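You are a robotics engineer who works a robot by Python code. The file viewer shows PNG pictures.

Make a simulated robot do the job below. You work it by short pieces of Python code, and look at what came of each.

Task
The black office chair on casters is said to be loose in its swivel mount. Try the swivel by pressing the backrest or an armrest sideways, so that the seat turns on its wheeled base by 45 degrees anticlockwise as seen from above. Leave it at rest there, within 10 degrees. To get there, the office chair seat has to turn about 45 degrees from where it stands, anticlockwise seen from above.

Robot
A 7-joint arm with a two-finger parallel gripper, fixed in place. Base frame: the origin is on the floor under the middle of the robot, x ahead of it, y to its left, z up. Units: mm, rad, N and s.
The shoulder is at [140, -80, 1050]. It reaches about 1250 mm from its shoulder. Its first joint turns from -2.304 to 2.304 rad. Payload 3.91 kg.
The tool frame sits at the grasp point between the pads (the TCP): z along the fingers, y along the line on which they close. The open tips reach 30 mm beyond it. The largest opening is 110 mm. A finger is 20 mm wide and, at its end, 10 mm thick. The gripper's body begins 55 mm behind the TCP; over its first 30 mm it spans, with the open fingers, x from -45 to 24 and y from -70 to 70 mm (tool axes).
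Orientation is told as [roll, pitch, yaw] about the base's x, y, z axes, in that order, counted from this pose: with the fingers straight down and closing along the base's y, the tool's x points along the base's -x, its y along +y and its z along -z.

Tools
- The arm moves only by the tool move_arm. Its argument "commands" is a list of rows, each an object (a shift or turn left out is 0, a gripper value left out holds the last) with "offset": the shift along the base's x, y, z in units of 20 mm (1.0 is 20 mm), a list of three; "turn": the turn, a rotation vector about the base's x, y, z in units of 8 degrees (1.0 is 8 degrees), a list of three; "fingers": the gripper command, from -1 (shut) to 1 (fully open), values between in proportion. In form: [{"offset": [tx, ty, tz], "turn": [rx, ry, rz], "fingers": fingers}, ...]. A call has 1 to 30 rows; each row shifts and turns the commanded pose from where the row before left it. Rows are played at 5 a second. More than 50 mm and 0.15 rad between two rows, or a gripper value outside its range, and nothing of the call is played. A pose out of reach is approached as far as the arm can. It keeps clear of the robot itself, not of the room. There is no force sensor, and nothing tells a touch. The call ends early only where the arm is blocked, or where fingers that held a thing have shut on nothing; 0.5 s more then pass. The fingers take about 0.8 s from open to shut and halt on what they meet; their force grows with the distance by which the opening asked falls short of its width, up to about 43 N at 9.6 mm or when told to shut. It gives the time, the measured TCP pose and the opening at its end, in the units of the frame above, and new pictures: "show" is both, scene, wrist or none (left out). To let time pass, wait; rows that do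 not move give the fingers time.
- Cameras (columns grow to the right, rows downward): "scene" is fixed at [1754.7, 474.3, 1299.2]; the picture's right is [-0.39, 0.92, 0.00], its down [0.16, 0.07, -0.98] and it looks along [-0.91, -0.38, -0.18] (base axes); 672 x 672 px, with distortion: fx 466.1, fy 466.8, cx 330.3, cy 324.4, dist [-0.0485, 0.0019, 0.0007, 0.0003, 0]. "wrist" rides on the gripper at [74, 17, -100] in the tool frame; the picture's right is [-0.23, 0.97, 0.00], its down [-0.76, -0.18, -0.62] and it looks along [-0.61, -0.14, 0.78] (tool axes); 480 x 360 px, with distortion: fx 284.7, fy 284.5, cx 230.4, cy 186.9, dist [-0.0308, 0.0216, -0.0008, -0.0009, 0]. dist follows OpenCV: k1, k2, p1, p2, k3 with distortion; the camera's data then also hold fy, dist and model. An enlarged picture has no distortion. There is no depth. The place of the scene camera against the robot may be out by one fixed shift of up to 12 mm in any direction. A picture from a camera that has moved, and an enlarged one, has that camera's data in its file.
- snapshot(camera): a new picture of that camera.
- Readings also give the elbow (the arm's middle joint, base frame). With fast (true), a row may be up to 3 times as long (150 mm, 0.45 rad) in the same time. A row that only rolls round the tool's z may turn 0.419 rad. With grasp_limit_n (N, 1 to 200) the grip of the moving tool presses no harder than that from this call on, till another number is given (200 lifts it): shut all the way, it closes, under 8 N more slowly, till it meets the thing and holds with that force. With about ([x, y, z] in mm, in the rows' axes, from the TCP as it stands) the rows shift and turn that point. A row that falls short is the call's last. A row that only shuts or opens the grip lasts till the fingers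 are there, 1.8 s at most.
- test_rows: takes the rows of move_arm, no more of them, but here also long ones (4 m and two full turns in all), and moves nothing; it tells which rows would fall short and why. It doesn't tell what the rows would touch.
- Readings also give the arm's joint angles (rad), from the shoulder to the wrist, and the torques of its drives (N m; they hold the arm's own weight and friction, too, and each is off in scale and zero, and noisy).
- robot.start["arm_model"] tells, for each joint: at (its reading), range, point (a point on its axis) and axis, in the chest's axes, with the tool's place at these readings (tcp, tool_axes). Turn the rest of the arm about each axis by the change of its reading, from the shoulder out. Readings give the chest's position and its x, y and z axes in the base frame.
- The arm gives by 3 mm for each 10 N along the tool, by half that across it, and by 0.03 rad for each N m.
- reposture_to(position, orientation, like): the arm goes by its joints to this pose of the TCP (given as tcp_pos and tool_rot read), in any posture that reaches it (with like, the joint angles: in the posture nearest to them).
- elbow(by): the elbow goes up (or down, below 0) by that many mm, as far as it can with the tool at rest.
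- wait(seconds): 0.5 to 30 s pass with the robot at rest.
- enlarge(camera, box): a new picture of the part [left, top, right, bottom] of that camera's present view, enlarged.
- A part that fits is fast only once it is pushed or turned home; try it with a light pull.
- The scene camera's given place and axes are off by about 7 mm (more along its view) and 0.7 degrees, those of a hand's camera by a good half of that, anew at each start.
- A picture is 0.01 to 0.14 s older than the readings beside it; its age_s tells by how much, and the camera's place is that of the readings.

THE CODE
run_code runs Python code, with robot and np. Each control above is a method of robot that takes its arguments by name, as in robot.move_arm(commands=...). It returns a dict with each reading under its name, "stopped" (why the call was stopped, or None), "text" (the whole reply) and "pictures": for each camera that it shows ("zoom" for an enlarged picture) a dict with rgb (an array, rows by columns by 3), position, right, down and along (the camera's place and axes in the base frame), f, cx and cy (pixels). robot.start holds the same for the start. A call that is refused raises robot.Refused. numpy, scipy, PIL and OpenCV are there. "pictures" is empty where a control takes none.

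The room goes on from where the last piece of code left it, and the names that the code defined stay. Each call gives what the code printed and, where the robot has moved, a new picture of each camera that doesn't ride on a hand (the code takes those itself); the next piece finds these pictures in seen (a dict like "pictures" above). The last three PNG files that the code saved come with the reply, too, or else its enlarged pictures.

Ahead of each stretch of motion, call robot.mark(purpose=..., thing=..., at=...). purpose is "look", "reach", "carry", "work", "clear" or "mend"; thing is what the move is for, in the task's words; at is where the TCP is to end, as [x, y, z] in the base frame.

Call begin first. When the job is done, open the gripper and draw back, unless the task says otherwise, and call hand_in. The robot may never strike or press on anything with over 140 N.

Request:
begin()

```text
The code runs in /workdir/runs/start0.
time_s: 0.0
tcp_pos: [440.3, 254.5, 1491.3]
tool_rot: [0.0, 0.002, -0.001]
finger_gap: 109.9
joint angles: [-0.771, -0.157, 0.056, 1.604, 0.009, 1.693, 0.827]
joint torques: [-1.21, -9.71, 0.5, -15.17, 0.04, 0.0, 0.04]
elbow: [108.5, -107.5, 1591.0]
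chest position: [140.2, -0.1, 1049.8]
chest axes: [[1.0, -0.0002, 0.0], [0.0002, 1.0, 0.0], [0.0, 0.0, 1.0]]
at 0 s; pictures: scene
```

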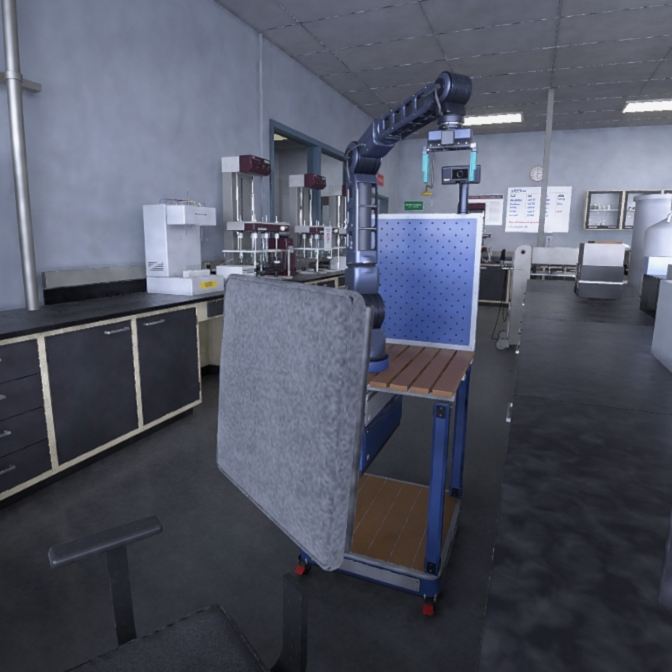

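```python
from PIL import Image
import cv2
print(robot.start.keys())
print(robot.start['arm_model'])
print(robot.start['text'])
s=robot.snapshot(camera='scene'); w=robot.snapshot(camera='wrist')
S0=s['pictures']['scene']; W0=w['pictures']['wrist']
for p in (S0,W0):
    print({k:v for k,v in p.items() if k!='rgb'})
Image.fromarray(S0['rgb']).resize((1344,1344),Image.LANCZOS).save('s0.png')
Image.fromarray(W0['rgb']).resize((1440,1080),Image.LANCZOS).save('w0.png')
```

```text
dict_keys(['stopped', 'text', 'time_s', 'tcp_pos', 'tool_rot', 'finger_gap', 'joint angles', 'joint torques', 'elbow', 'chest position', 'chest axes', 'pictures', 'arm_model'])
{'at': [-0.77109, -0.15691, 0.0562, 1.60448, 0.0089, 1.69384, 0.82781], 'range': [[-2.25147, 2.25147], [-1.46608, 2.05949], [-2.56563, 2.56563], [0.03491, 2.56563], [-2.86234, 2.86234], [-2.00713, 2.00713], [-3.00197, 3.00197]], 'point': [[0.0, -80.0, -169.8], [0.0, -80.0, 0.2], [-18.2, -97.7, 160.4], [-30.9, -106.5, 541.3], [72.4, 6.5, 605.1], [300.3, 254.6, 646.8], [300.3, 254.6, 576.8]], 'axis': [[0.0, 0.0, -1.0], [-0.6969, 0.7172, 0.0], [-0.1121, -0.1089, 0.9877], [-0.7356, 0.6774, -0.0088], [0.6715, 0.7308, 0.1227], [-0.7364, 0.6766, 0.0], [0.0, 0.0, -1.0]], 'slides': [False, False, False, False, False, False, False], 'tcp': [300.3, 254.6, 441.8], 'tool_axes': [[-1.0, 0.0002, 0.0], [0.0002, 1.0, 0.0], [0.0, 0.0, -1.0]]}
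time_s: 0.0
tcp_pos: [440.3, 254.5, 1491.3]
tool_rot: [0.0, 0.002, -0.001]
finger_gap: 109.9
joint angles: [-0.771, -0.157, 0.056, 1.604, 0.009, 1.693, 0.827]
joint torques: [-1.21, -9.71, 0.5, -15.17, 0.04, 0.0, 0.04]
elbow: [108.5, -107.5, 1591.0]
chest position: [140.2, -0.1, 1049.8]
chest axes: [[1.0, -0.0002, 0.0], [0.0002, 1.0, 0.0], [0.0, 0.0, 1.0]]
{'position': array([1754.7,  474.3, 1299.2]), 'right': array([-0.3894,  0.9211,  0.    ]), 'down': array([ 0.1646,  0.0696, -0.9839]), 'along': array([-0.9062, -0.3831, -0.1787]), 'f': 466.1, 'cx': 330.3, 'cy': 324.4, 'fy': 466.8, 'dist': array([-0.0485,  0.0019,  0.0007,  0.0003,  0.    ]), 'model': 'radial', 'age_s': 0.031}
{'position': array([ 366. ,  270.4, 1589.7]), 'right': array([2.266e-01, 9.740e-01, 8.000e-04]), 'down': array([ 0.7619, -0.1778,  0.6229]), 'along': array([ 0.6068, -0.1405, -0.7823]), 'f': 284.7, 'cx': 230.4, 'cy': 186.9, 'fy': 284.5, 'dist': array([-0.0308,  0.0216, -0.0008, -0.0009,  0.    ]), 'model': 'radial', 'age_s': 0.02}
at 0 s; pictures: s0.png, w0.png
```

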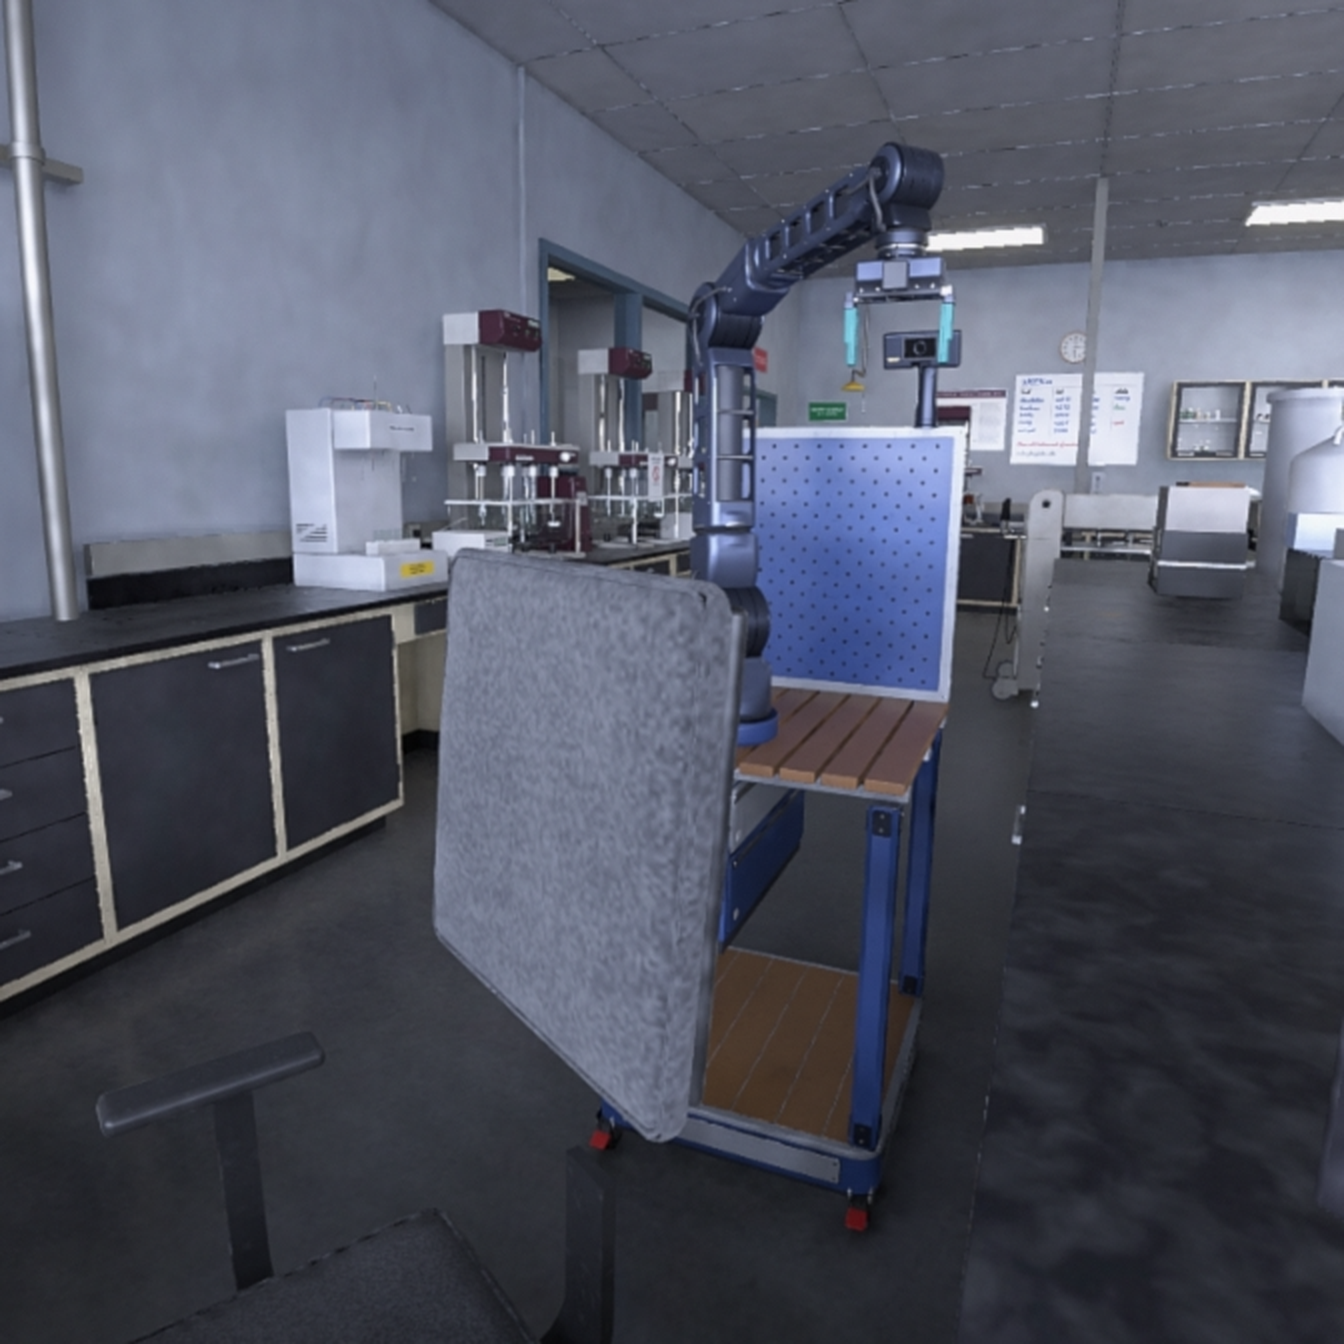

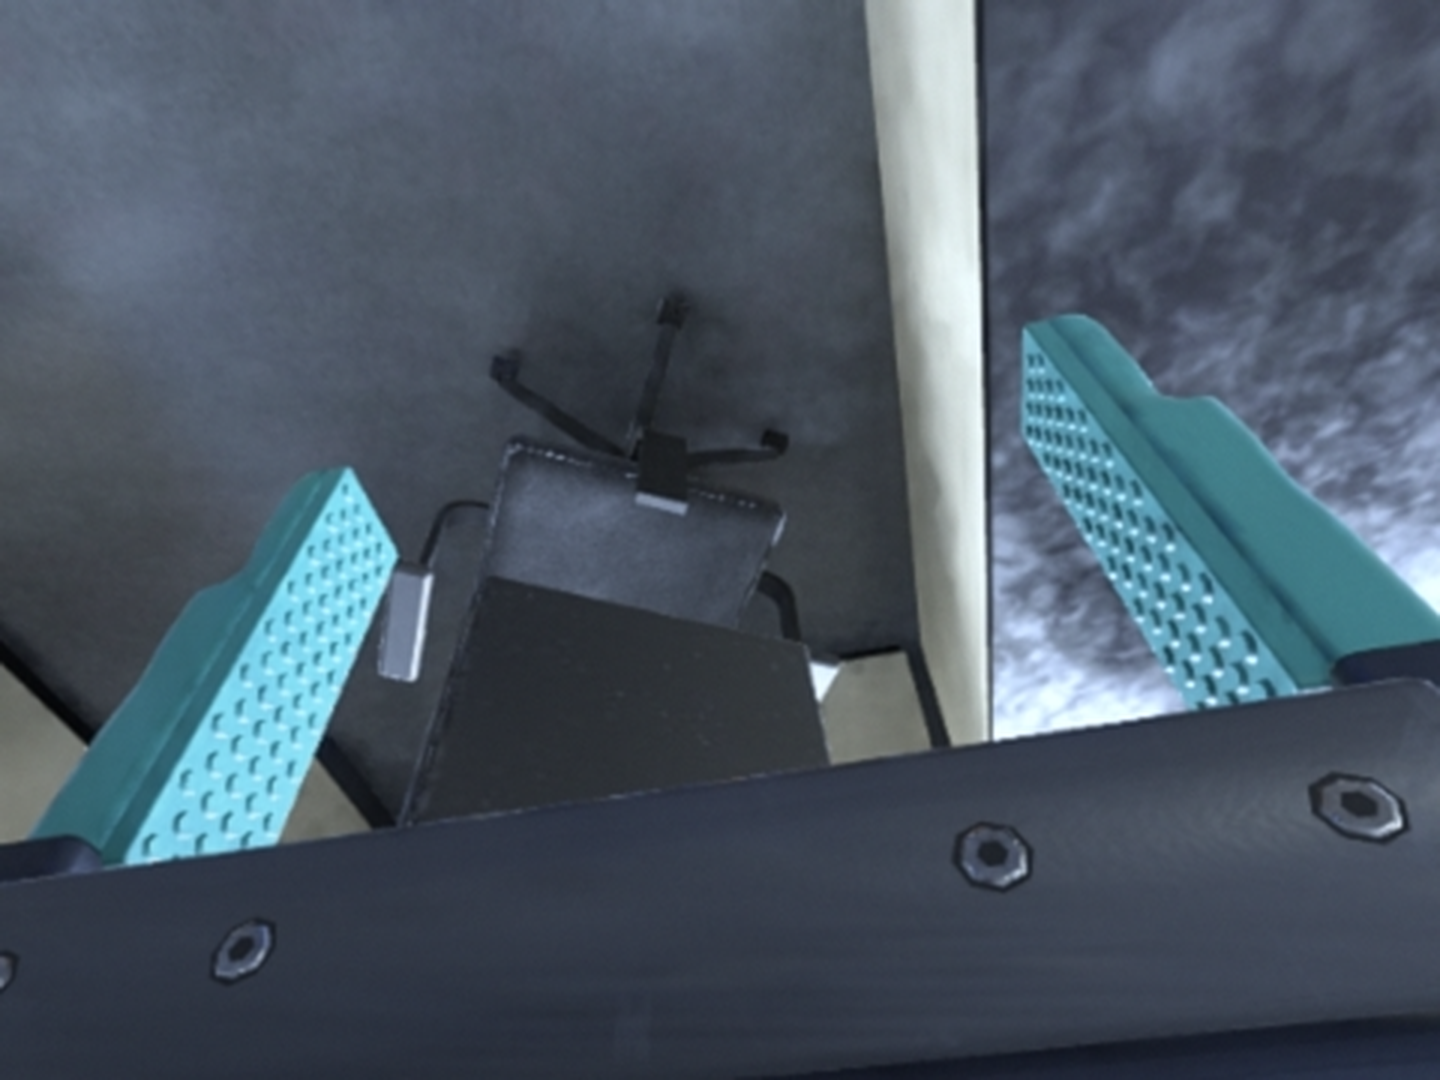

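```python
def gam(rgb,g=0.6):
    return (255*(rgb/255.)**g).astype(np.uint8)
Z1=robot.enlarge(camera='wrist',box=[110,80,310,280])['pictures']['zoom']
Z2=robot.enlarge(camera='scene',box=[30,392,310+40,672])['pictures']['zoom']
Z3=robot.enlarge(camera='scene',box=[130,260,450,580])['pictures']['zoom']
for i,z in enumerate((Z1,Z2,Z3)):
    print(z['rgb'].shape,{k:v for k,v in z.items() if k!='rgb'})
    Image.fromarray(gam(z['rgb'])).save(f'z{i}.png')
```

```text
(358, 480, 3) {'position': array([ 366. ,  270.4, 1589.7]), 'right': array([2.266e-01, 9.740e-01, 8.000e-04]), 'down': array([ 0.7619, -0.1778,  0.6229]), 'along': array([ 0.6068, -0.1405, -0.7823]), 'f': 506.3, 'cx': 276.4, 'cy': 191.3, 'age_s': 0.02}
(672, 672, 3) {'position': array([1754.7,  474.3, 1299.2]), 'right': array([-0.3894,  0.9211,  0.    ]), 'down': array([ 0.1646,  0.0696, -0.9839]), 'along': array([-0.9062, -0.3831, -0.1787]), 'f': 931.8, 'cx': 631.6, 'cy': -63.9, 'age_s': 0.031}
(672, 672, 3) {'position': array([1754.7,  474.3, 1299.2]), 'right': array([-0.3894,  0.9211,  0.    ]), 'down': array([ 0.1646,  0.0696, -0.9839]), 'along': array([-0.9062, -0.3831, -0.1787]), 'f': 958.0, 'cx': 421.7, 'cy': 134.3, 'age_s': 0.031}
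at 0 s; pictures: z0.png, z1.png, z2.png
```

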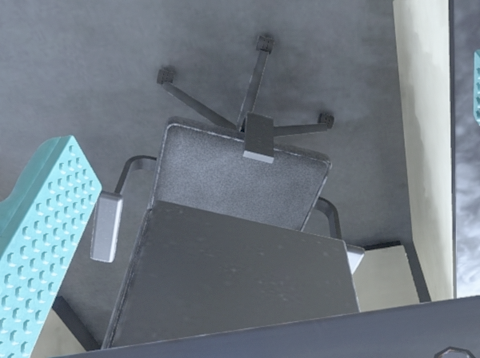

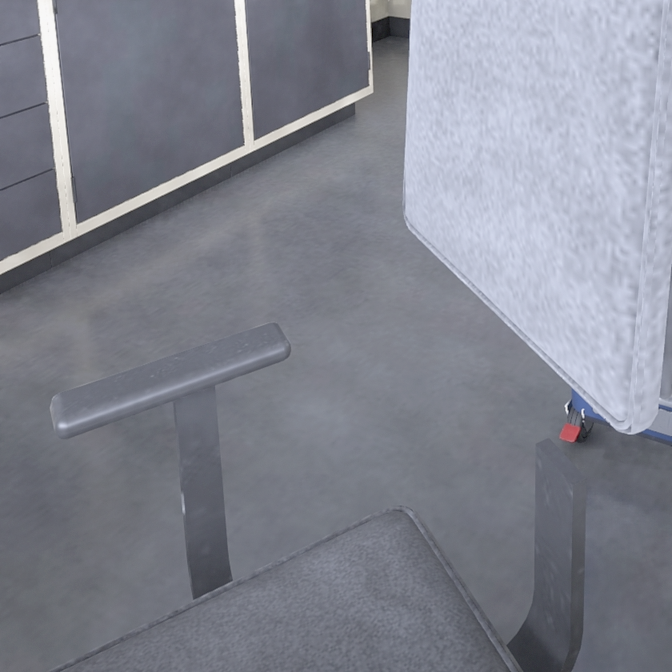

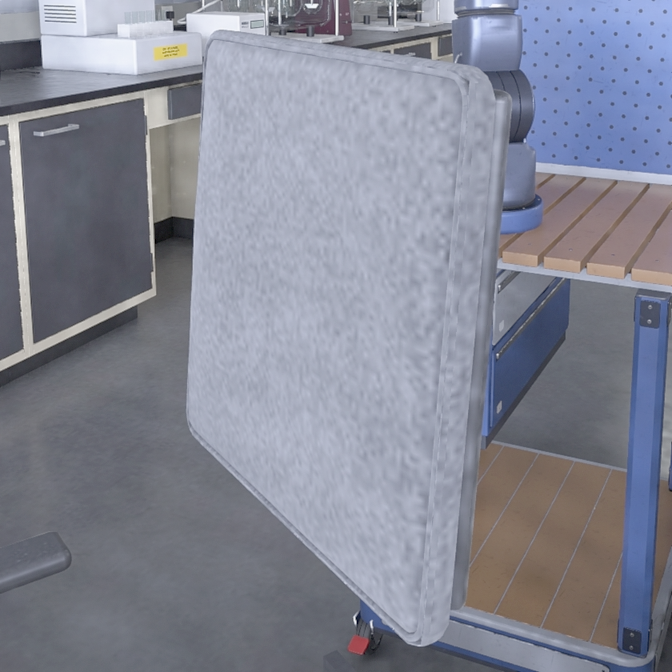

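```python
def Kd(p):
    K=np.array([[p['f'],0,p['cx']],[0,p.get('fy',p['f']),p['cy']],[0,0,1.]])
    return K,np.array(p.get('dist',np.zeros(5)),float)
def Rm(p): return np.array([p['right'],p['down'],p['along']],float)
def ray(p,u,v):
    K,d=Kd(p)
    n=cv2.undistortPoints(np.array([[[u,v]]],float),K,d)[0,0]
    r=Rm(p).T@np.array([n[0],n[1],1]); return np.array(p['position'],float),r/np.linalg.norm(r)
def proj(p,X):
    K,d=Kd(p); X=np.atleast_2d(np.array(X,float))
    Xc=(X-p['position'])@Rm(p).T
    return cv2.projectPoints(Xc,np.zeros(3),np.zeros(3),K,d)[0][:,0]
def tri(*obs):
    A=np.zeros((3,3));b=np.zeros(3);rs=[]
    for p,u,v in obs:
        o,r=ray(p,u,v);M=np.eye(3)-np.outer(r,r);A+=M;b+=M@o;rs.append((o,M))
    X=np.linalg.solve(A,b)
    return X.round(1),[round(float(np.linalg.norm(M@(X-o))),1) for o,M in rs]
def onz(p,u,v,z):
    o,r=ray(p,u,v);return (o+r*(z-o[2])/r[2]).round(1)
print('seat corner',tri((Z1,168,124),(Z2,408,508)))
print('back bottom -y',tri((Z1,154,202),(Z2,408,222)))
print('back bottom +y',tri((Z1,343,241),(Z3,462,608)))
print('arm rear',tri((Z1,112,195),(Z2,283,332)))
print('arm front',tri((Z1,101,260),(Z2,56,408)))
print('bar top',tri((Z1,259,157),(Z2,562,458)))
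for n,(u,v) in dict(c1=(166,75),c2=(265,43),c3=(326,121)).items(): print(n,onz(Z1,u,v,40))
Z4=robot.enlarge(camera='wrist',box=[150,90,280,187])['pictures']['zoom']
Z5=robot.enlarge(camera='wrist',box=[110,140,230,230])['pictures']['zoom']
Z6=robot.enlarge(camera='wrist',box=[200,150,320,240])['pictures']['zoom']
for i,z in enumerate((Z4,Z5,Z6)):
    print(z['rgb'].shape,z['f'],z['cx'],z['cy'])
    Image.fromarray(gam(z['rgb'])).resize((z['rgb'].shape[1]*2,z['rgb'].shape[0]*2),Image.LANCZOS).save(f'z{i}.png')
```

```text
seat corner (array([ 970.2, -153.5,  438.5]), [8.7, 8.7])
back bottom -y (array([ 957.7, -129. ,  794.1]), [6.3, 6.3])
back bottom +y (array([1134.6,  241.9,  809.1]), [3.9, 3.9])
arm rear (array([1011.3, -277.9,  657.2]), [0.7, 0.7])
arm front (array([1204.5, -394.8,  660.6]), [2.6, 2.6])
bar top (array([1014.3,   81.4,  611.2]), [3.2, 3.2])
c1 [1006.2 -252.1   40. ]
c2 [974.   93.1  40. ]
c3 [1299.4  234.    40. ]
(358, 480, 3) 1046.5 296.6 357.8
(358, 480, 3) 1127.3 480.2 186.5
(358, 480, 3) 1128.3 121.7 146.5
at 0 s; pictures: z0.png, z1.png, z2.png
```

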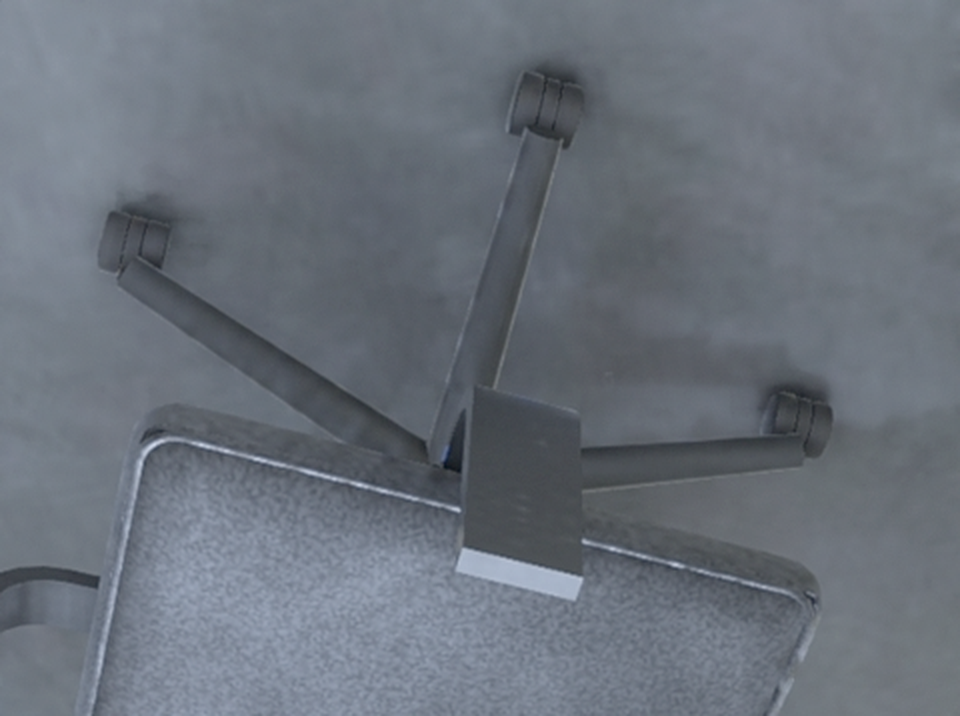

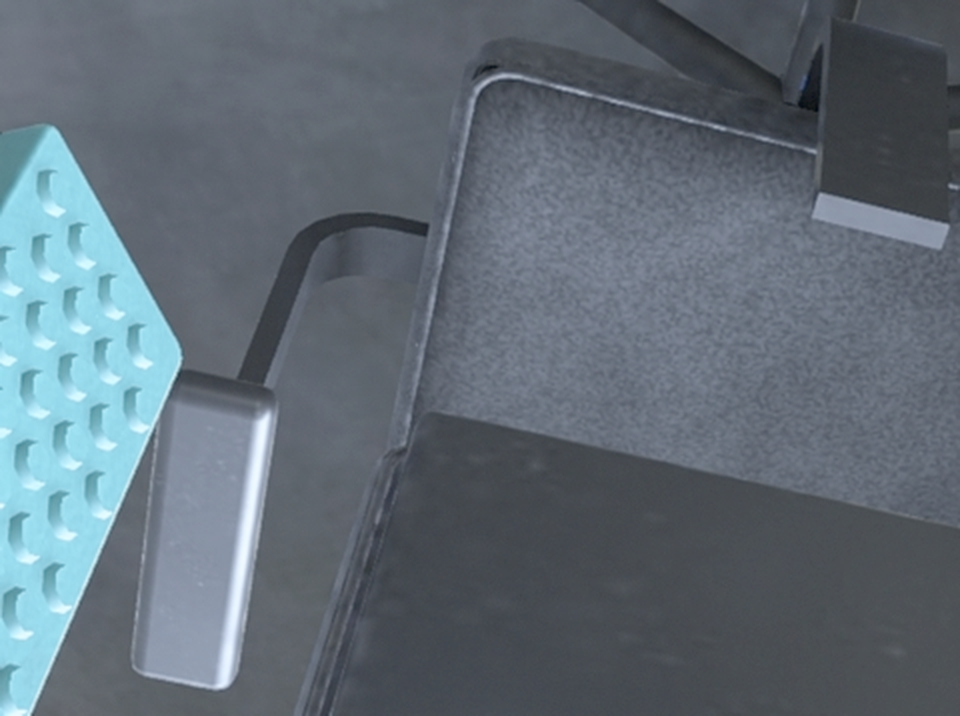

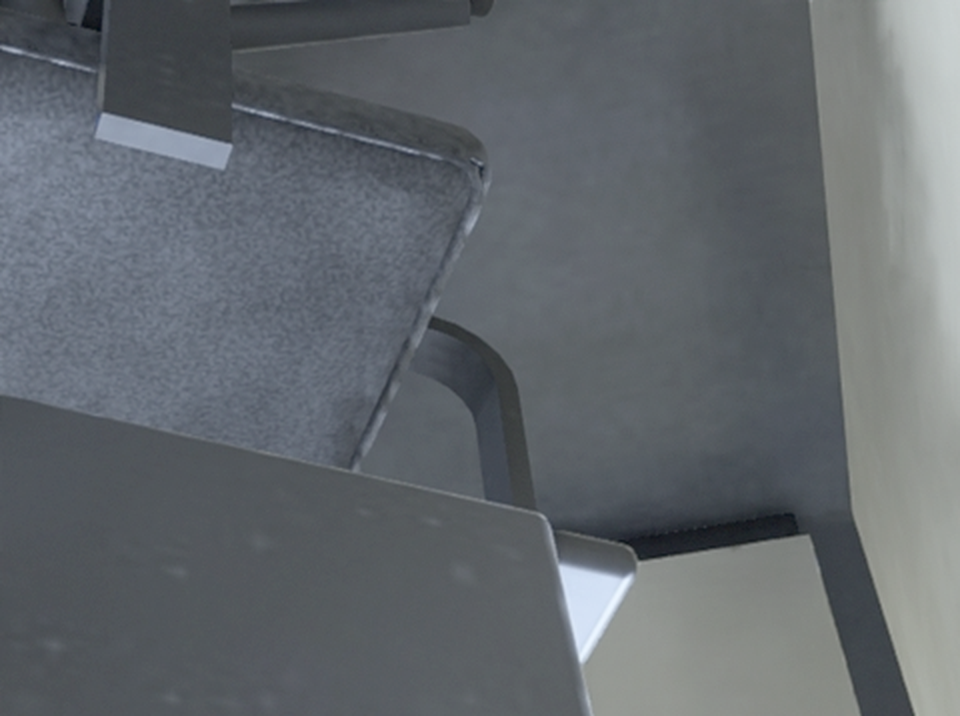

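```python
def circ(P):
    P=np.array(P)[:,:2];A=np.c_[2*P,np.ones(len(P))];s=np.linalg.lstsq(A,(P**2).sum(1),rcond=None)[0]
    return s[:2],np.sqrt(s[2]+s[:2]@s[:2])
for z in (60,80,100):
    P=[onz(Z4,u/2,v/2,z) for u,v in [(127,268),(545,135),(803,450)]]
    c,r=circ(P);print(z,P,c,r,[np.degrees(np.arctan2(*(p[:2]-c)[::-1])) for p in P])
def ang(a,b): return np.degrees(np.arctan2(b[1]-a[1],b[0]-a[0]))
a=onz(Z4,200/2,441/2,445);b=onz(Z4,780/2,591/2,445);print('seat back edge',a,b,ang(a,b))
a=onz(Z5,470/2,110/2,445);b=onz(Z5,410/2,430/2,445);print('seat -y edge',a,b,ang(a,b))
a=onz(Z6,480/2,200/2,445);b=onz(Z6,357/2,465/2,445);print('seat +y edge',a,b,ang(a,b))
a=onz(Z5,430/2,412/2,800);b=onz(Z6,545/2,514/2,800);print('back low edge',a,b,ang(a,b),(a+b)/2)
a=onz(Z4,463/2,548/2,611);b=onz(Z4,582/2,576/2,611);print('bar',a,b,ang(a,b),(a+b)/2)
print('arm +y rear outer',onz(Z6,635/2,560/2,660))
print('arm -y rear outer',onz(Z5,175/2,385/2,660))
# bench edge
for v in (10,120,240): print('bench',onz(W0,328,v,900))
print(onz(S0,529,280,900),onz(S0,510,430,900),onz(S0,478,668,900))
Z7=robot.enlarge(camera='scene',box=[290,255,402,367])['pictures']['zoom']
Z8=robot.enlarge(camera='scene',box=[200,245,312,357])['pictures']['zoom']
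Z9=robot.enlarge(camera='scene',box=[265,490,377,602])['pictures']['zoom']
for i,z in enumerate((Z7,Z8,Z9)):
    print(z['rgb'].shape,z['f'],z['cx'],z['cy'])
    Image.fromarray(gam(z['rgb'],0.8)).save(f'z{i}.png')
```

```text
60 [array([1023.2, -263.2,   60. ]), array([991. ,  88.4,  60. ]), array([1312.4,  234.3,   60. ])] [1254.34172623  -64.75727081] 304.6407956511115 [np.float64(-139.35283144618933), np.float64(149.8180875409033), np.float64(79.01339812852079)]
80 [array([1014.6, -256.2,   80. ]), array([982.8,  90.8,  80. ]), array([1300. ,  234.8,   80. ])] [1242.69904298  -60.33928079] 300.65028644431516 [np.float64(-139.3484599152717), np.float64(149.82068301569703), np.float64(79.01277840754125)]
100 [array([1006. , -249.3,  100. ]), array([974.6,  93.2, 100. ]), array([1287.6,  235.3,  100. ])] [1231.08096192  -55.97548262] 296.70828845668206 [np.float64(-139.3403552925002), np.float64(149.81668986615597), np.float64(79.01880030213351)]
seat back edge [ 981.  -127.2  445. ] [1178.7  210.3  445. ] 59.63917600756705
seat -y edge [ 993.3 -173.5  445. ] [1218.1 -301.1  445. ] -29.579922694627935
seat +y edge [1215.   226.4  445. ] [1419.6  106.8  445. ] -30.308644456375994
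back low edge [ 945.9 -111.   800. ] [1145.3  240.   800. ] 60.3994757355259 [1045.6   64.5  800. ]
bar [991.3  50.7 611. ] [1025.   111.4  611. ] 60.9614271762496 [1008.15   81.05  611.  ]
arm +y rear outer [1332.2  280.2  660. ]
arm -y rear outer [1000.6 -303.2  660. ]
bench [487.9 451.9 900. ]
bench [740.8 446.5 900. ]
bench [1224.6  438.3  900. ]
[-3416.6   505.1   900. ] [744.7 465.5 900. ] [1362.9  461.7  900. ]
(672, 672, 3) 2790.2 241.7 416.5
(672, 672, 3) 2777.3 781.0 476.1
(672, 672, 3) 2703.8 391.0 -964.4
at 0 s; pictures: z0.png, z1.png, z2.png
```

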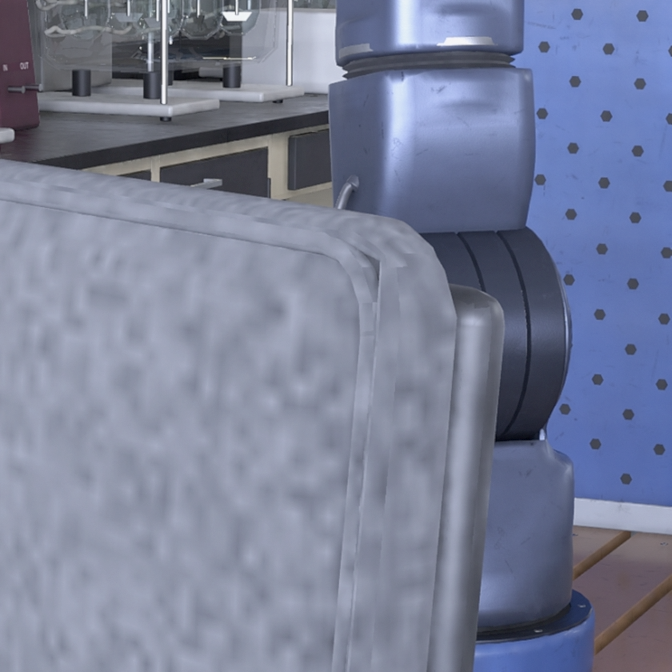

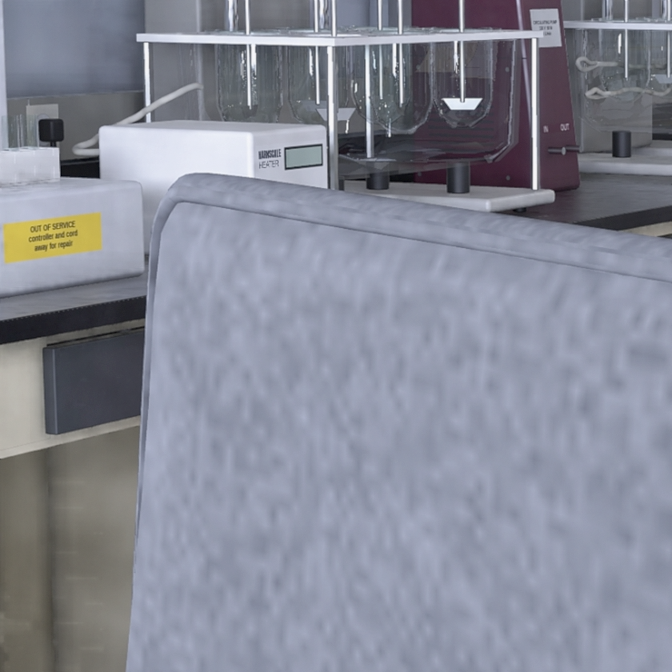

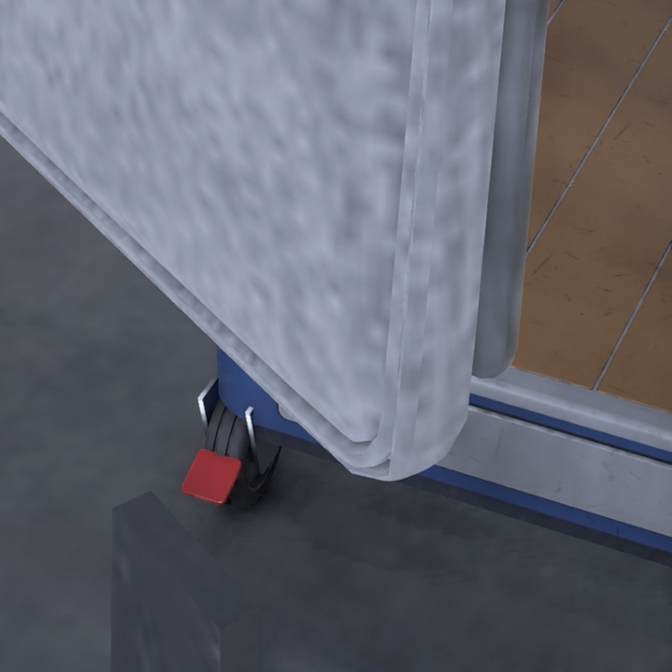

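```python
C=np.array([1245.,-56,0]); H0=np.radians(-30)
def Rz(a): return np.array([[np.cos(a),-np.sin(a),0],[np.sin(a),np.cos(a),0],[0,0,1]])
def toC(X,h=H0): return (Rz(h).T@(np.array(X)-C)).round(1)
def frC(x,h=H0): return Rz(h)@np.array(x,float)+C
def onv(p,u,v,vv,h=H0):
    o,r=ray(p,u,v);o=Rz(h).T@(o-C);r=Rz(h).T@r
    return (o+r*(vv-o[1])/r[1]).round(1)
X,e=tri((Z6,545/2,514/2),(Z9,508,372));print('shell low +v',X,e,toC(X))
for vv in (195,205,215):
    print(vv,'shell low rear',onv(Z9,515,360,vv),'shell top rear',onv(Z7,502,310,vv))
    print('   cushion rear low',onv(Z9,469,400,vv+8),'top',onv(Z7,455,315,vv+8))
    print('   piping low',onv(Z9,388,430,vv+5),'top',onv(Z7,368,310,vv+5), 'top edge',onv(Z7,380,217,vv-15))
    print('   -v piping top',onv(Z8,160,235,vv-410),'low',onv(Z3,190,425,vv-410))
X,e=tri((Z4,463/2,548/2),(Z9,150,492));print('bar -v rear',X,e,toC(X))
X,e=tri((Z4,457/2,571/2),(Z9,112,508));print('bar -v front',X,e,toC(X))
for (u,v) in [(810/3,650/3),(830/3,762/3)]: print('wrist shell +v',onv(W0,u,v,205))
for (u,v) in [(487/3,580/3),(410/3,822/3)]: print('wrist shell -v',onv(W0,u,v,-200))
```

```text
shell low +v [1134.6  243.5  809.5] [3.2, 3.2] [-245.4  204.2  809.5]
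195 shell low rear [-259.5  195.   800.3] shell top rear [-298.8  195.  1199.4]
   cushion rear low [-236.6  203.   803. ] top [-275.9  203.  1201. ]
   piping low [-211.3  200.   803.8] top [-250.5  200.  1204.1] top edge [-270.8  180.  1223.6]
   -v piping top [-246.6 -215.  1206.2] low [-208.6 -215.   799.5]
205 shell low rear [-251.1  205.   809.9] shell top rear [-289.6  205.  1201.3]
   cushion rear low [-228.6  213.   812.7] top [-267.   213.  1202.9]
   piping low [-203.8  210.   813.4] top [-242.2  210.  1205.9] top edge [-262.4  190.  1225. ]
   -v piping top [-242.  -205.  1207.2] low [-204.4 -205.   804.9]
215 shell low rear [-242.7  215.   819.5] shell top rear [-280.5  215.  1203.2]
   cushion rear low [-220.5  223.   822.5] top [-258.2  223.  1204.9]
   piping low [-196.2  220.   823.1] top [-233.9  220.  1207.8] top edge [-254.1  200.  1226.4]
   -v piping top [-237.5 -195.  1208.2] low [-200.3 -195.   810.3]
bar -v rear [991.3  53.6 608.7] [3.5, 3.5] [-274.5  -31.9  608.7]
bar -v front [1005.1   46.   609.8] [3.1, 3.1] [-258.8  -31.6  609.8]
wrist shell +v [-247.6  205.   824.1]
wrist shell +v [-253.9  205.  1003. ]
wrist shell -v [-225.3 -200.   802.4]
wrist shell -v [-310.8 -200.  1196.7]
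at 0 s; pictures: none, as the robot has not moved
```

```python
from scipy.spatial.transform import Rotation as Ro, Slerp
R0=np.diag([-1.,1,-1])
def Rtool(rpy): return Ro.from_euler('xyz',rpy).as_matrix()@R0
def rows_from(p0,Rs0,poses,fing=None):
    rows=[];p=np.array(p0,float);R=Rs0
    for i,(q,Q) in enumerate(poses):
        r=dict(offset=list(map(float,(q-p)/20)),turn=list(map(float,np.degrees(Ro.from_matrix(Q@R.T).as_rotvec())/8)))
        if fing is not None: r['fingers']=float(fing[i] if hasattr(fing,'__len__') else fing)
        rows.append(r);p=q;R=Q
    return rows
def lim(rows): return max(np.linalg.norm(r['offset'])*20 for r in rows),max(np.radians(np.linalg.norm(r['turn'])*8) for r in rows)
p0=np.array(robot.start['tcp_pos']);Rs=Rtool(robot.start['tool_rot'])
PIT=np.radians(-80);ZP=1080
pre=frC([-255,295,ZP]);Rpre=Rtool([0,PIT,H0])
ctrl=frC([-480,270,ZP+50])
N=24
ts=np.linspace(0,1,N+1)
vel=np.minimum(1,np.minimum((np.arange(N)+.7)/3,(N-np.arange(N)-.4)/5));ss=np.cumsum(vel)/vel.sum()
sl=Slerp([0,1],Ro.from_matrix([Rs,Rpre]))
poses=[((1-s)**2*p0+2*s*(1-s)*ctrl+s*s*pre,sl(min(1,s)).as_matrix()) for s in ss]
reach=rows_from(p0,Rs,poses,np.clip(1-2*ss/0.5,-1,1))
print(pre,lim(reach))
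print(robot.test_rows(commands=reach)['text'])
arc=[(frC([-250,228,ZP],H0+a),Rtool([0,PIT,H0+a])) for a in np.radians([0,10,20,30,40,50])]
t=robot.test_rows(commands=rows_from(p0,Rs,poses+arc));print(t)
```

```text
[1171.66352203  326.97749412 1080.        ] (np.float64(59.56567904248048), np.float64(0.07276730561363455))
every row is in reach
{'stopped': None, 'text': 'every row is in reach', 'every row is in reach': '', 'pictures': {}}
at 0 s; pictures: scene
```

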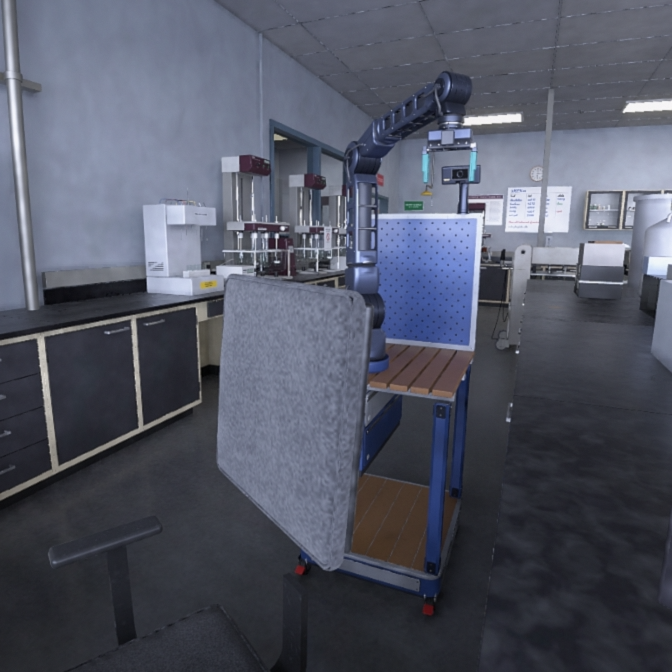

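```python
def bez(P,n,acc=3,dec=5):
    from math import comb
    t=np.linspace(0,1,600)[:,None];k=len(P)-1
    B=sum(comb(k,i)*(1-t)**(k-i)*t**i*np.array(P[i],float) for i in range(k+1))
    L=np.r_[0,np.cumsum(np.linalg.norm(np.diff(B,axis=0),axis=1))]
    v=np.minimum(1,np.minimum((np.arange(n)+.7)/acc,(n-np.arange(n)-.4)/dec));s=np.cumsum(v)/v.sum()
    return np.array([np.interp(s*L[-1],L,B[:,j]) for j in range(3)]).T,s
pre=frC([-255,285,ZP]);ctrl=frC([-470,290,ZP+50])
P,ss=bez([p0,ctrl,pre],24)
poses=[(p,sl(min(1,s)).as_matrix()) for p,s in zip(P,ss)]
reach=rows_from(p0,Rs,poses,np.clip(1-2*ss/0.6,-1,1))
print(lim(reach))
for p,R in poses[-9:]: print(toC(p+R@[0,0,30]),toC(p+R@[-45,-70,-55]))
robot.mark(purpose='reach',thing='backrest of the office chair',at=list(map(float,pre)))
r=robot.move_arm(commands=reach,show='both');print(r['text'])
W1=r['pictures']['wrist'];S1=r['pictures']['scene']
Image.fromarray(W1['rgb']).resize((960,720),Image.LANCZOS).save('w.png')
ZA=robot.enlarge(camera='scene',box=[300,280,500,480])['pictures']['zoom']
Image.fromarray(ZA['rgb']).save('z0.png')
```

```text
(np.float64(42.09476216917568), np.float64(0.07276730561363455))
[-432.3  220.3 1156.5] [-471.7  150.9 1244.7]
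[-398.8  238.4 1138.7] [-445.4  168.3 1222.7]
[-364.1  254.5 1121.8] [-417.7  184.  1201.2]
[-327.8  268.3 1106. ] [-388.1  197.6 1180.3]
[-293.   278.1 1092.9] [-359.1  207.5 1162.1]
[-264.6  283.1 1084. ] [-335.   212.7 1149. ]
[-243.5  284.9 1078.5] [-317.   214.7 1140.4]
[-230.4  285.1 1075.7] [-305.6  215.1 1135.6]
[-225.5  285.  1074.8] [-301.4  215.  1133.9]
time_s: 5.3
tcp_pos: [1167.5, 317.8, 1081.3]
tool_rot: [0.005, -1.399, -0.526]
finger_gap: 0.0
joint angles: [-0.693, 1.141, -0.436, 0.824, -1.206, 0.864, 1.857]
joint torques: [-1.72, -46.83, -7.22, -14.1, -0.72, 0.4, -0.07]
elbow: [541.3, 232.3, 1238.7]
joints allow a turn about the tool's z of: [1.222, -4.887]
chest position: [140.3, -0.1, 1049.8]
chest axes: [[1.0, -0.0002, -0.0001], [0.0002, 1.0, 0.0], [0.0001, 0.0, 1.0]]
at 5 s; pictures: scene, w.png, z0.png
```

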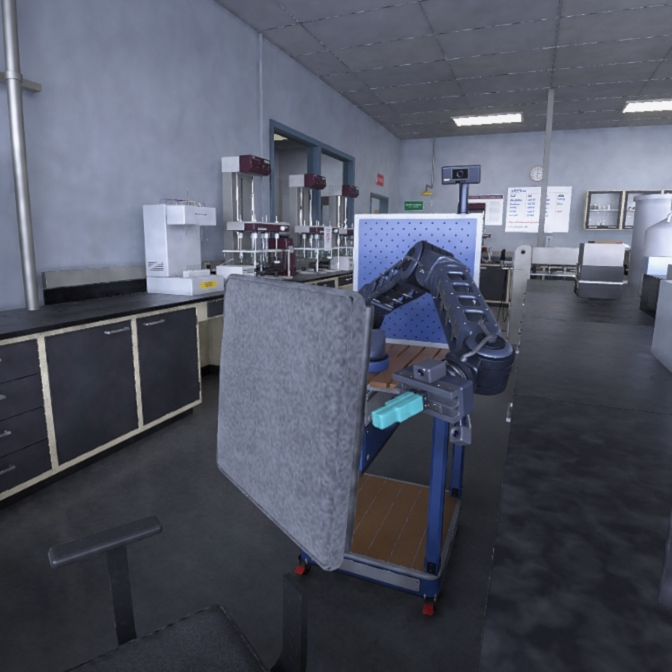

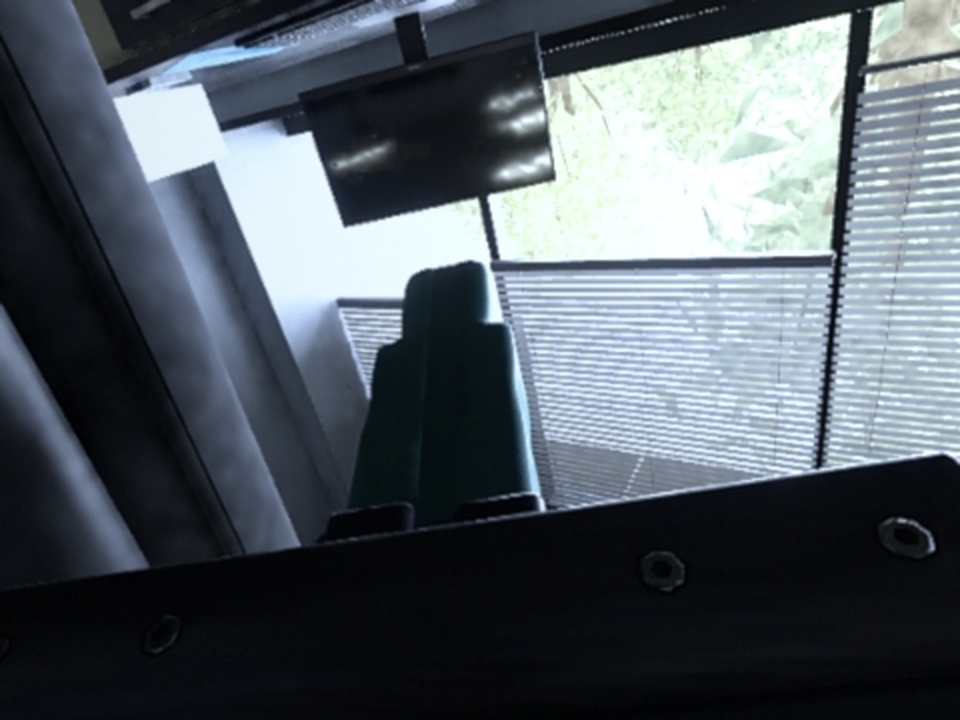

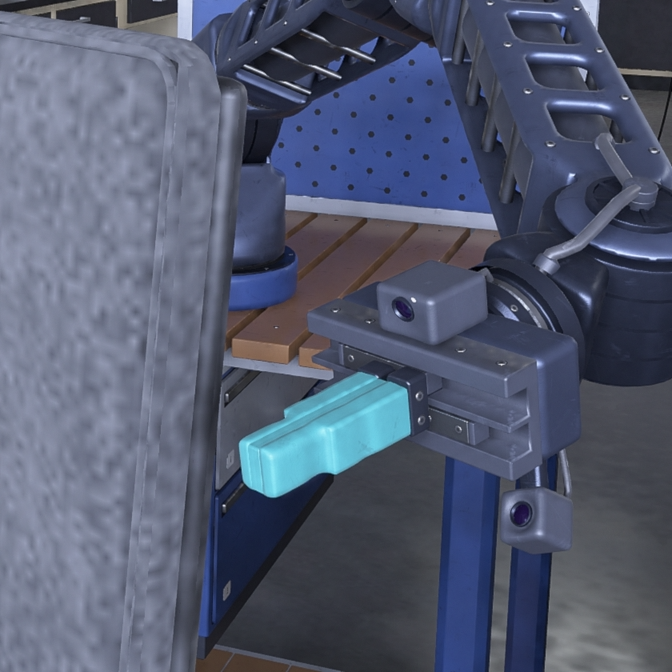

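```python
p1=np.array(r['tcp_pos']);R1=Rtool(r['tool_rot'])
im=cv2.resize(ZA['rgb'],None,fx=2,fy=2,interpolation=cv2.INTER_CUBIC)
pts=[[x,y,30] for x in(-10,10) for y in(-10,10)]+[[x,y,-55] for x in(-24,24) for y in(-70,70)]
for q in pts:
    uv=proj(ZA,p1+R1@np.array(q))[0];print(q,uv.round(1));cv2.circle(im,tuple(int(k) for k in uv*2),4,(255,0,0),-1)
Image.fromarray(im).save('z0.png')
def plane(p,a,b):
    o,r1=ray(p,*a);_,r2=ray(p,*b);n=np.cross(r1,r2);n/=np.linalg.norm(n);return n,n@o
def line_at(pl1,pl2,z):
    return np.linalg.solve(np.array([pl1[0],pl2[0],[0,0,1]]),[pl1[1],pl2[1],z])
plw=plane(W1,(20/2,105/2),(225/2,540/2));pls=plane(ZA,(170,120),(127,650))
print('piping',toC(line_at(plw,pls,1080)))
plw=plane(W1,(0/2,305/2),(147/2,567/2));pls=plane(ZA,(245,120),(196,650))
print('shell silhouettes',toC(line_at(plw,pls,1080)))
plw=plane(W1,(105/2,85/2),(298/2,545/2))
print('cam',toC(W1['position']))
for vv in (200,205,210,215): print(vv,onv(W1,105/2,85/2,vv),onv(W1,298/2,545/2,vv),'shell',onv(W1,147/2,567/2,vv))
ZW=robot.enlarge(camera='wrist',box=[0,60,300,285])['pictures']['zoom']
Image.fromarray(gam(ZW['rgb'],0.5)).resize((960,716),Image.LANCZOS).save('w.png')
```

```text
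[-10, -10, 30] [235.3 409.8]
[-10, 10, 30] [269.9 423.8]
[10, -10, 30] [240.9 454.6]
[10, 10, 30] [275.3 469.7]
[-24, -70, -55] [280.4 278. ]
[-24, 70, -55] [531.9 352.7]
[24, -70, -55] [291.2 373.4]
[24, 70, -55] [539.2 463.6]
piping [-239.7  199.6 1080. ]
shell silhouettes [-276.8  206.8 1080. ]
cam [-366.6  301.  1024.5]
200 [-198.5  200.  1006.8] [-213.6  200.  1165. ] shell [-272.9  200.  1110.6]
205 [-206.8  205.  1007.7] [-221.1  205.  1158. ] shell [-277.6  205.  1106.3]
210 [-215.1  210.  1008.6] [-228.7  210.  1151.1] shell [-282.2  210.  1102.1]
215 [-223.5  215.  1009.4] [-236.3  215.  1144.1] shell [-286.8  215.  1097.8]
at 5 s; pictures: z0.png, w.png
```

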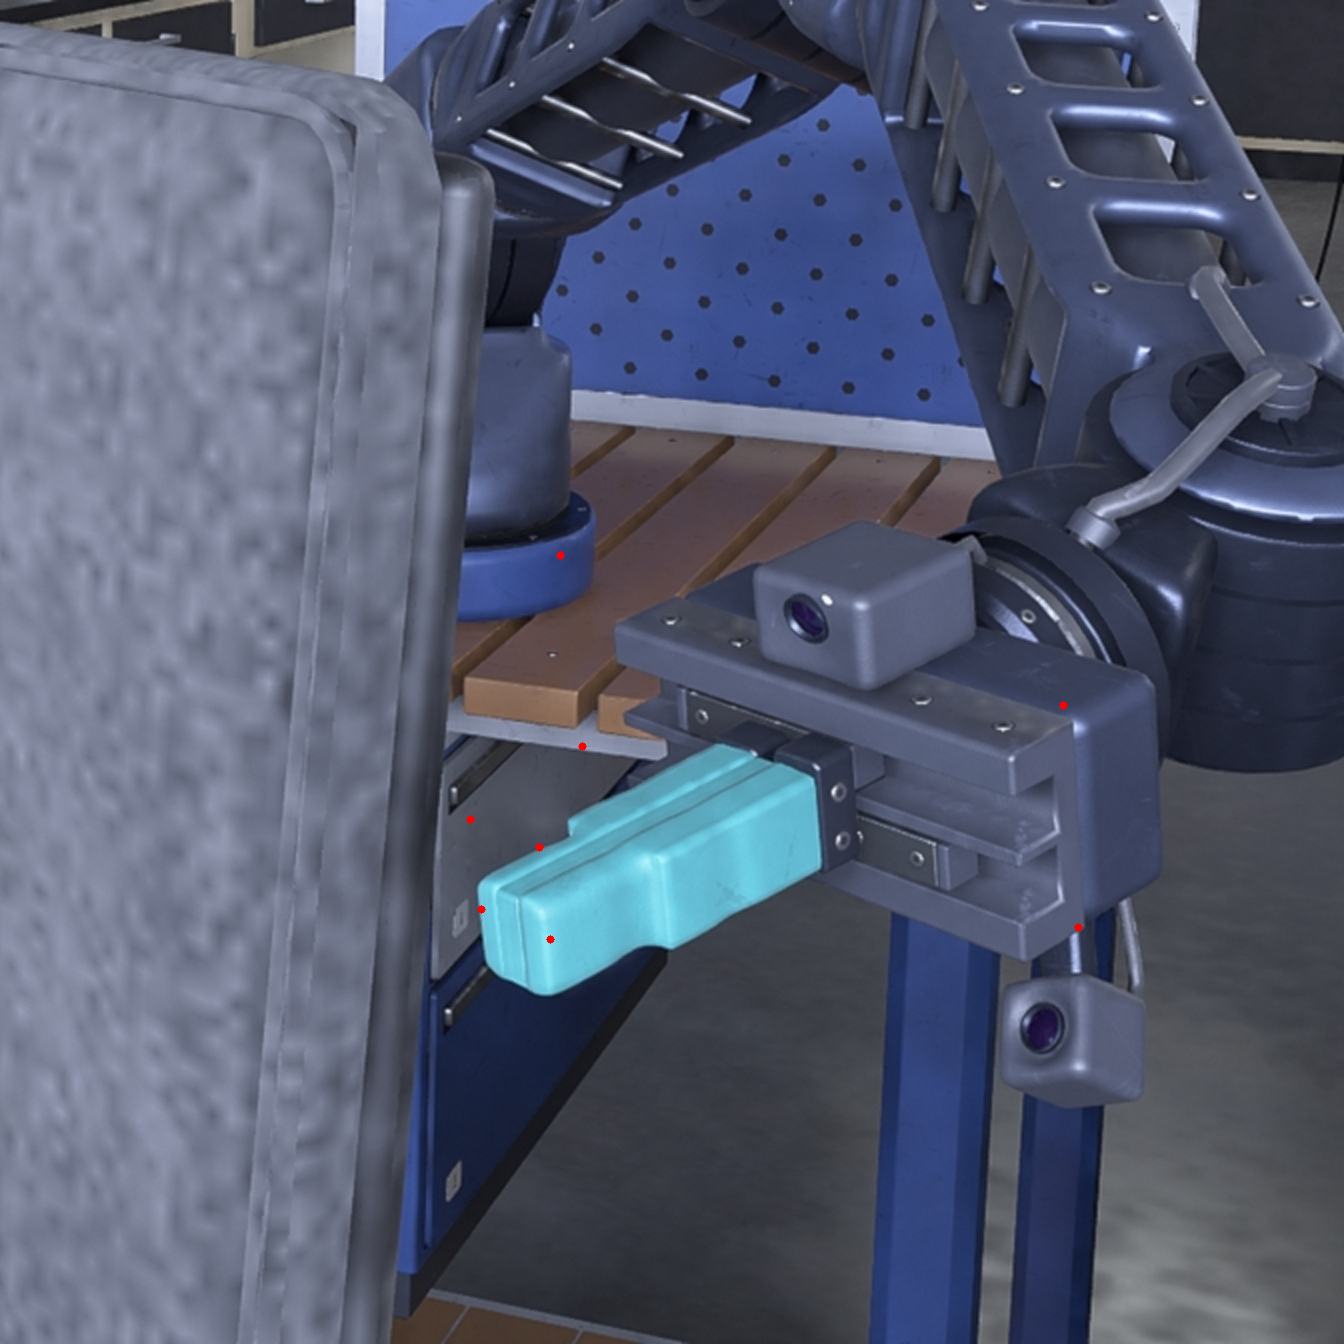

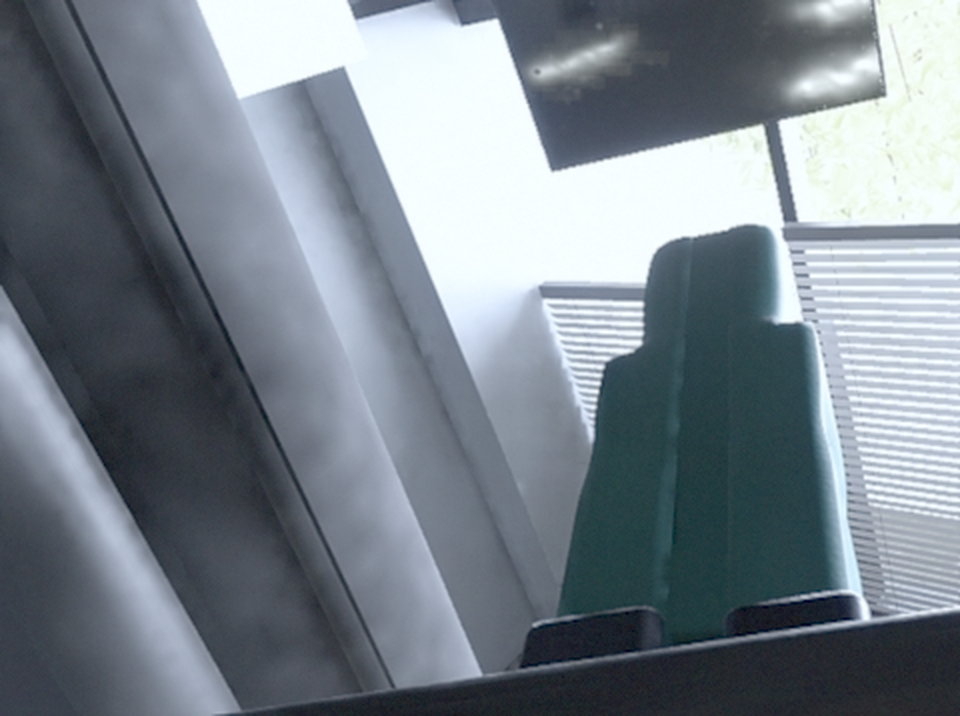

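```python
U,V=-251,226
poses=[(frC([u,v,ZP]),Rpre) for u,v in [(-254,275),(-252,258),(U,243),(U,233),(U,V)]]
vel=np.array([1.1,1.3,1.5]+[1.6]*13+[1.4,1.2,1.0,.8,.5,.3]);A=np.cumsum(vel)*30/vel.sum()
poses+=[(frC([U,V,ZP],H0+a),Rtool([0,PIT,H0+a])) for a in np.radians(A)]
rows=rows_from(pre,Rpre,poses);print(len(rows),lim(rows))
robot.mark(purpose='work',thing='backrest of the office chair',at=list(map(float,poses[-1][0])))
r=robot.move_arm(commands=rows,show='both');print(r['text'])
cmd=poses[-1]
W2=r['pictures']['wrist'];S2=r['pictures']['scene']
Image.fromarray(gam(W2['rgb'])).resize((960,720),Image.LANCZOS).save('w.png')
ZB=robot.enlarge(camera='scene',box=[130,260,450,580])['pictures']['zoom']
Image.fromarray(gam(ZB['rgb'],.8)).save('z0.png')
```

```text
27 (np.float64(17.117242768623722), np.float64(0.028018663577166585))
time_s: 11.1
tcp_pos: [993.6, 168.5, 1078.9]
tool_rot: [-0.017, -1.4, 0.013]
finger_gap: 0.0
joint angles: [-0.503, 0.611, -0.176, 1.843, -2.625, 0.728, 2.906]
joint torques: [0.7, -33.38, -3.45, -11.96, 0.02, 1.45, 0.1]
elbow: [447.5, 80.2, 1471.6]
joints allow a turn about the tool's z of: [1.396, -6.283]
chest position: [140.2, -0.1, 1049.8]
chest axes: [[1.0, -0.0002, 0.0], [0.0002, 1.0, 0.0], [0.0, 0.0, 1.0]]
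at 11 s; pictures: scene, w.png, z0.png
```

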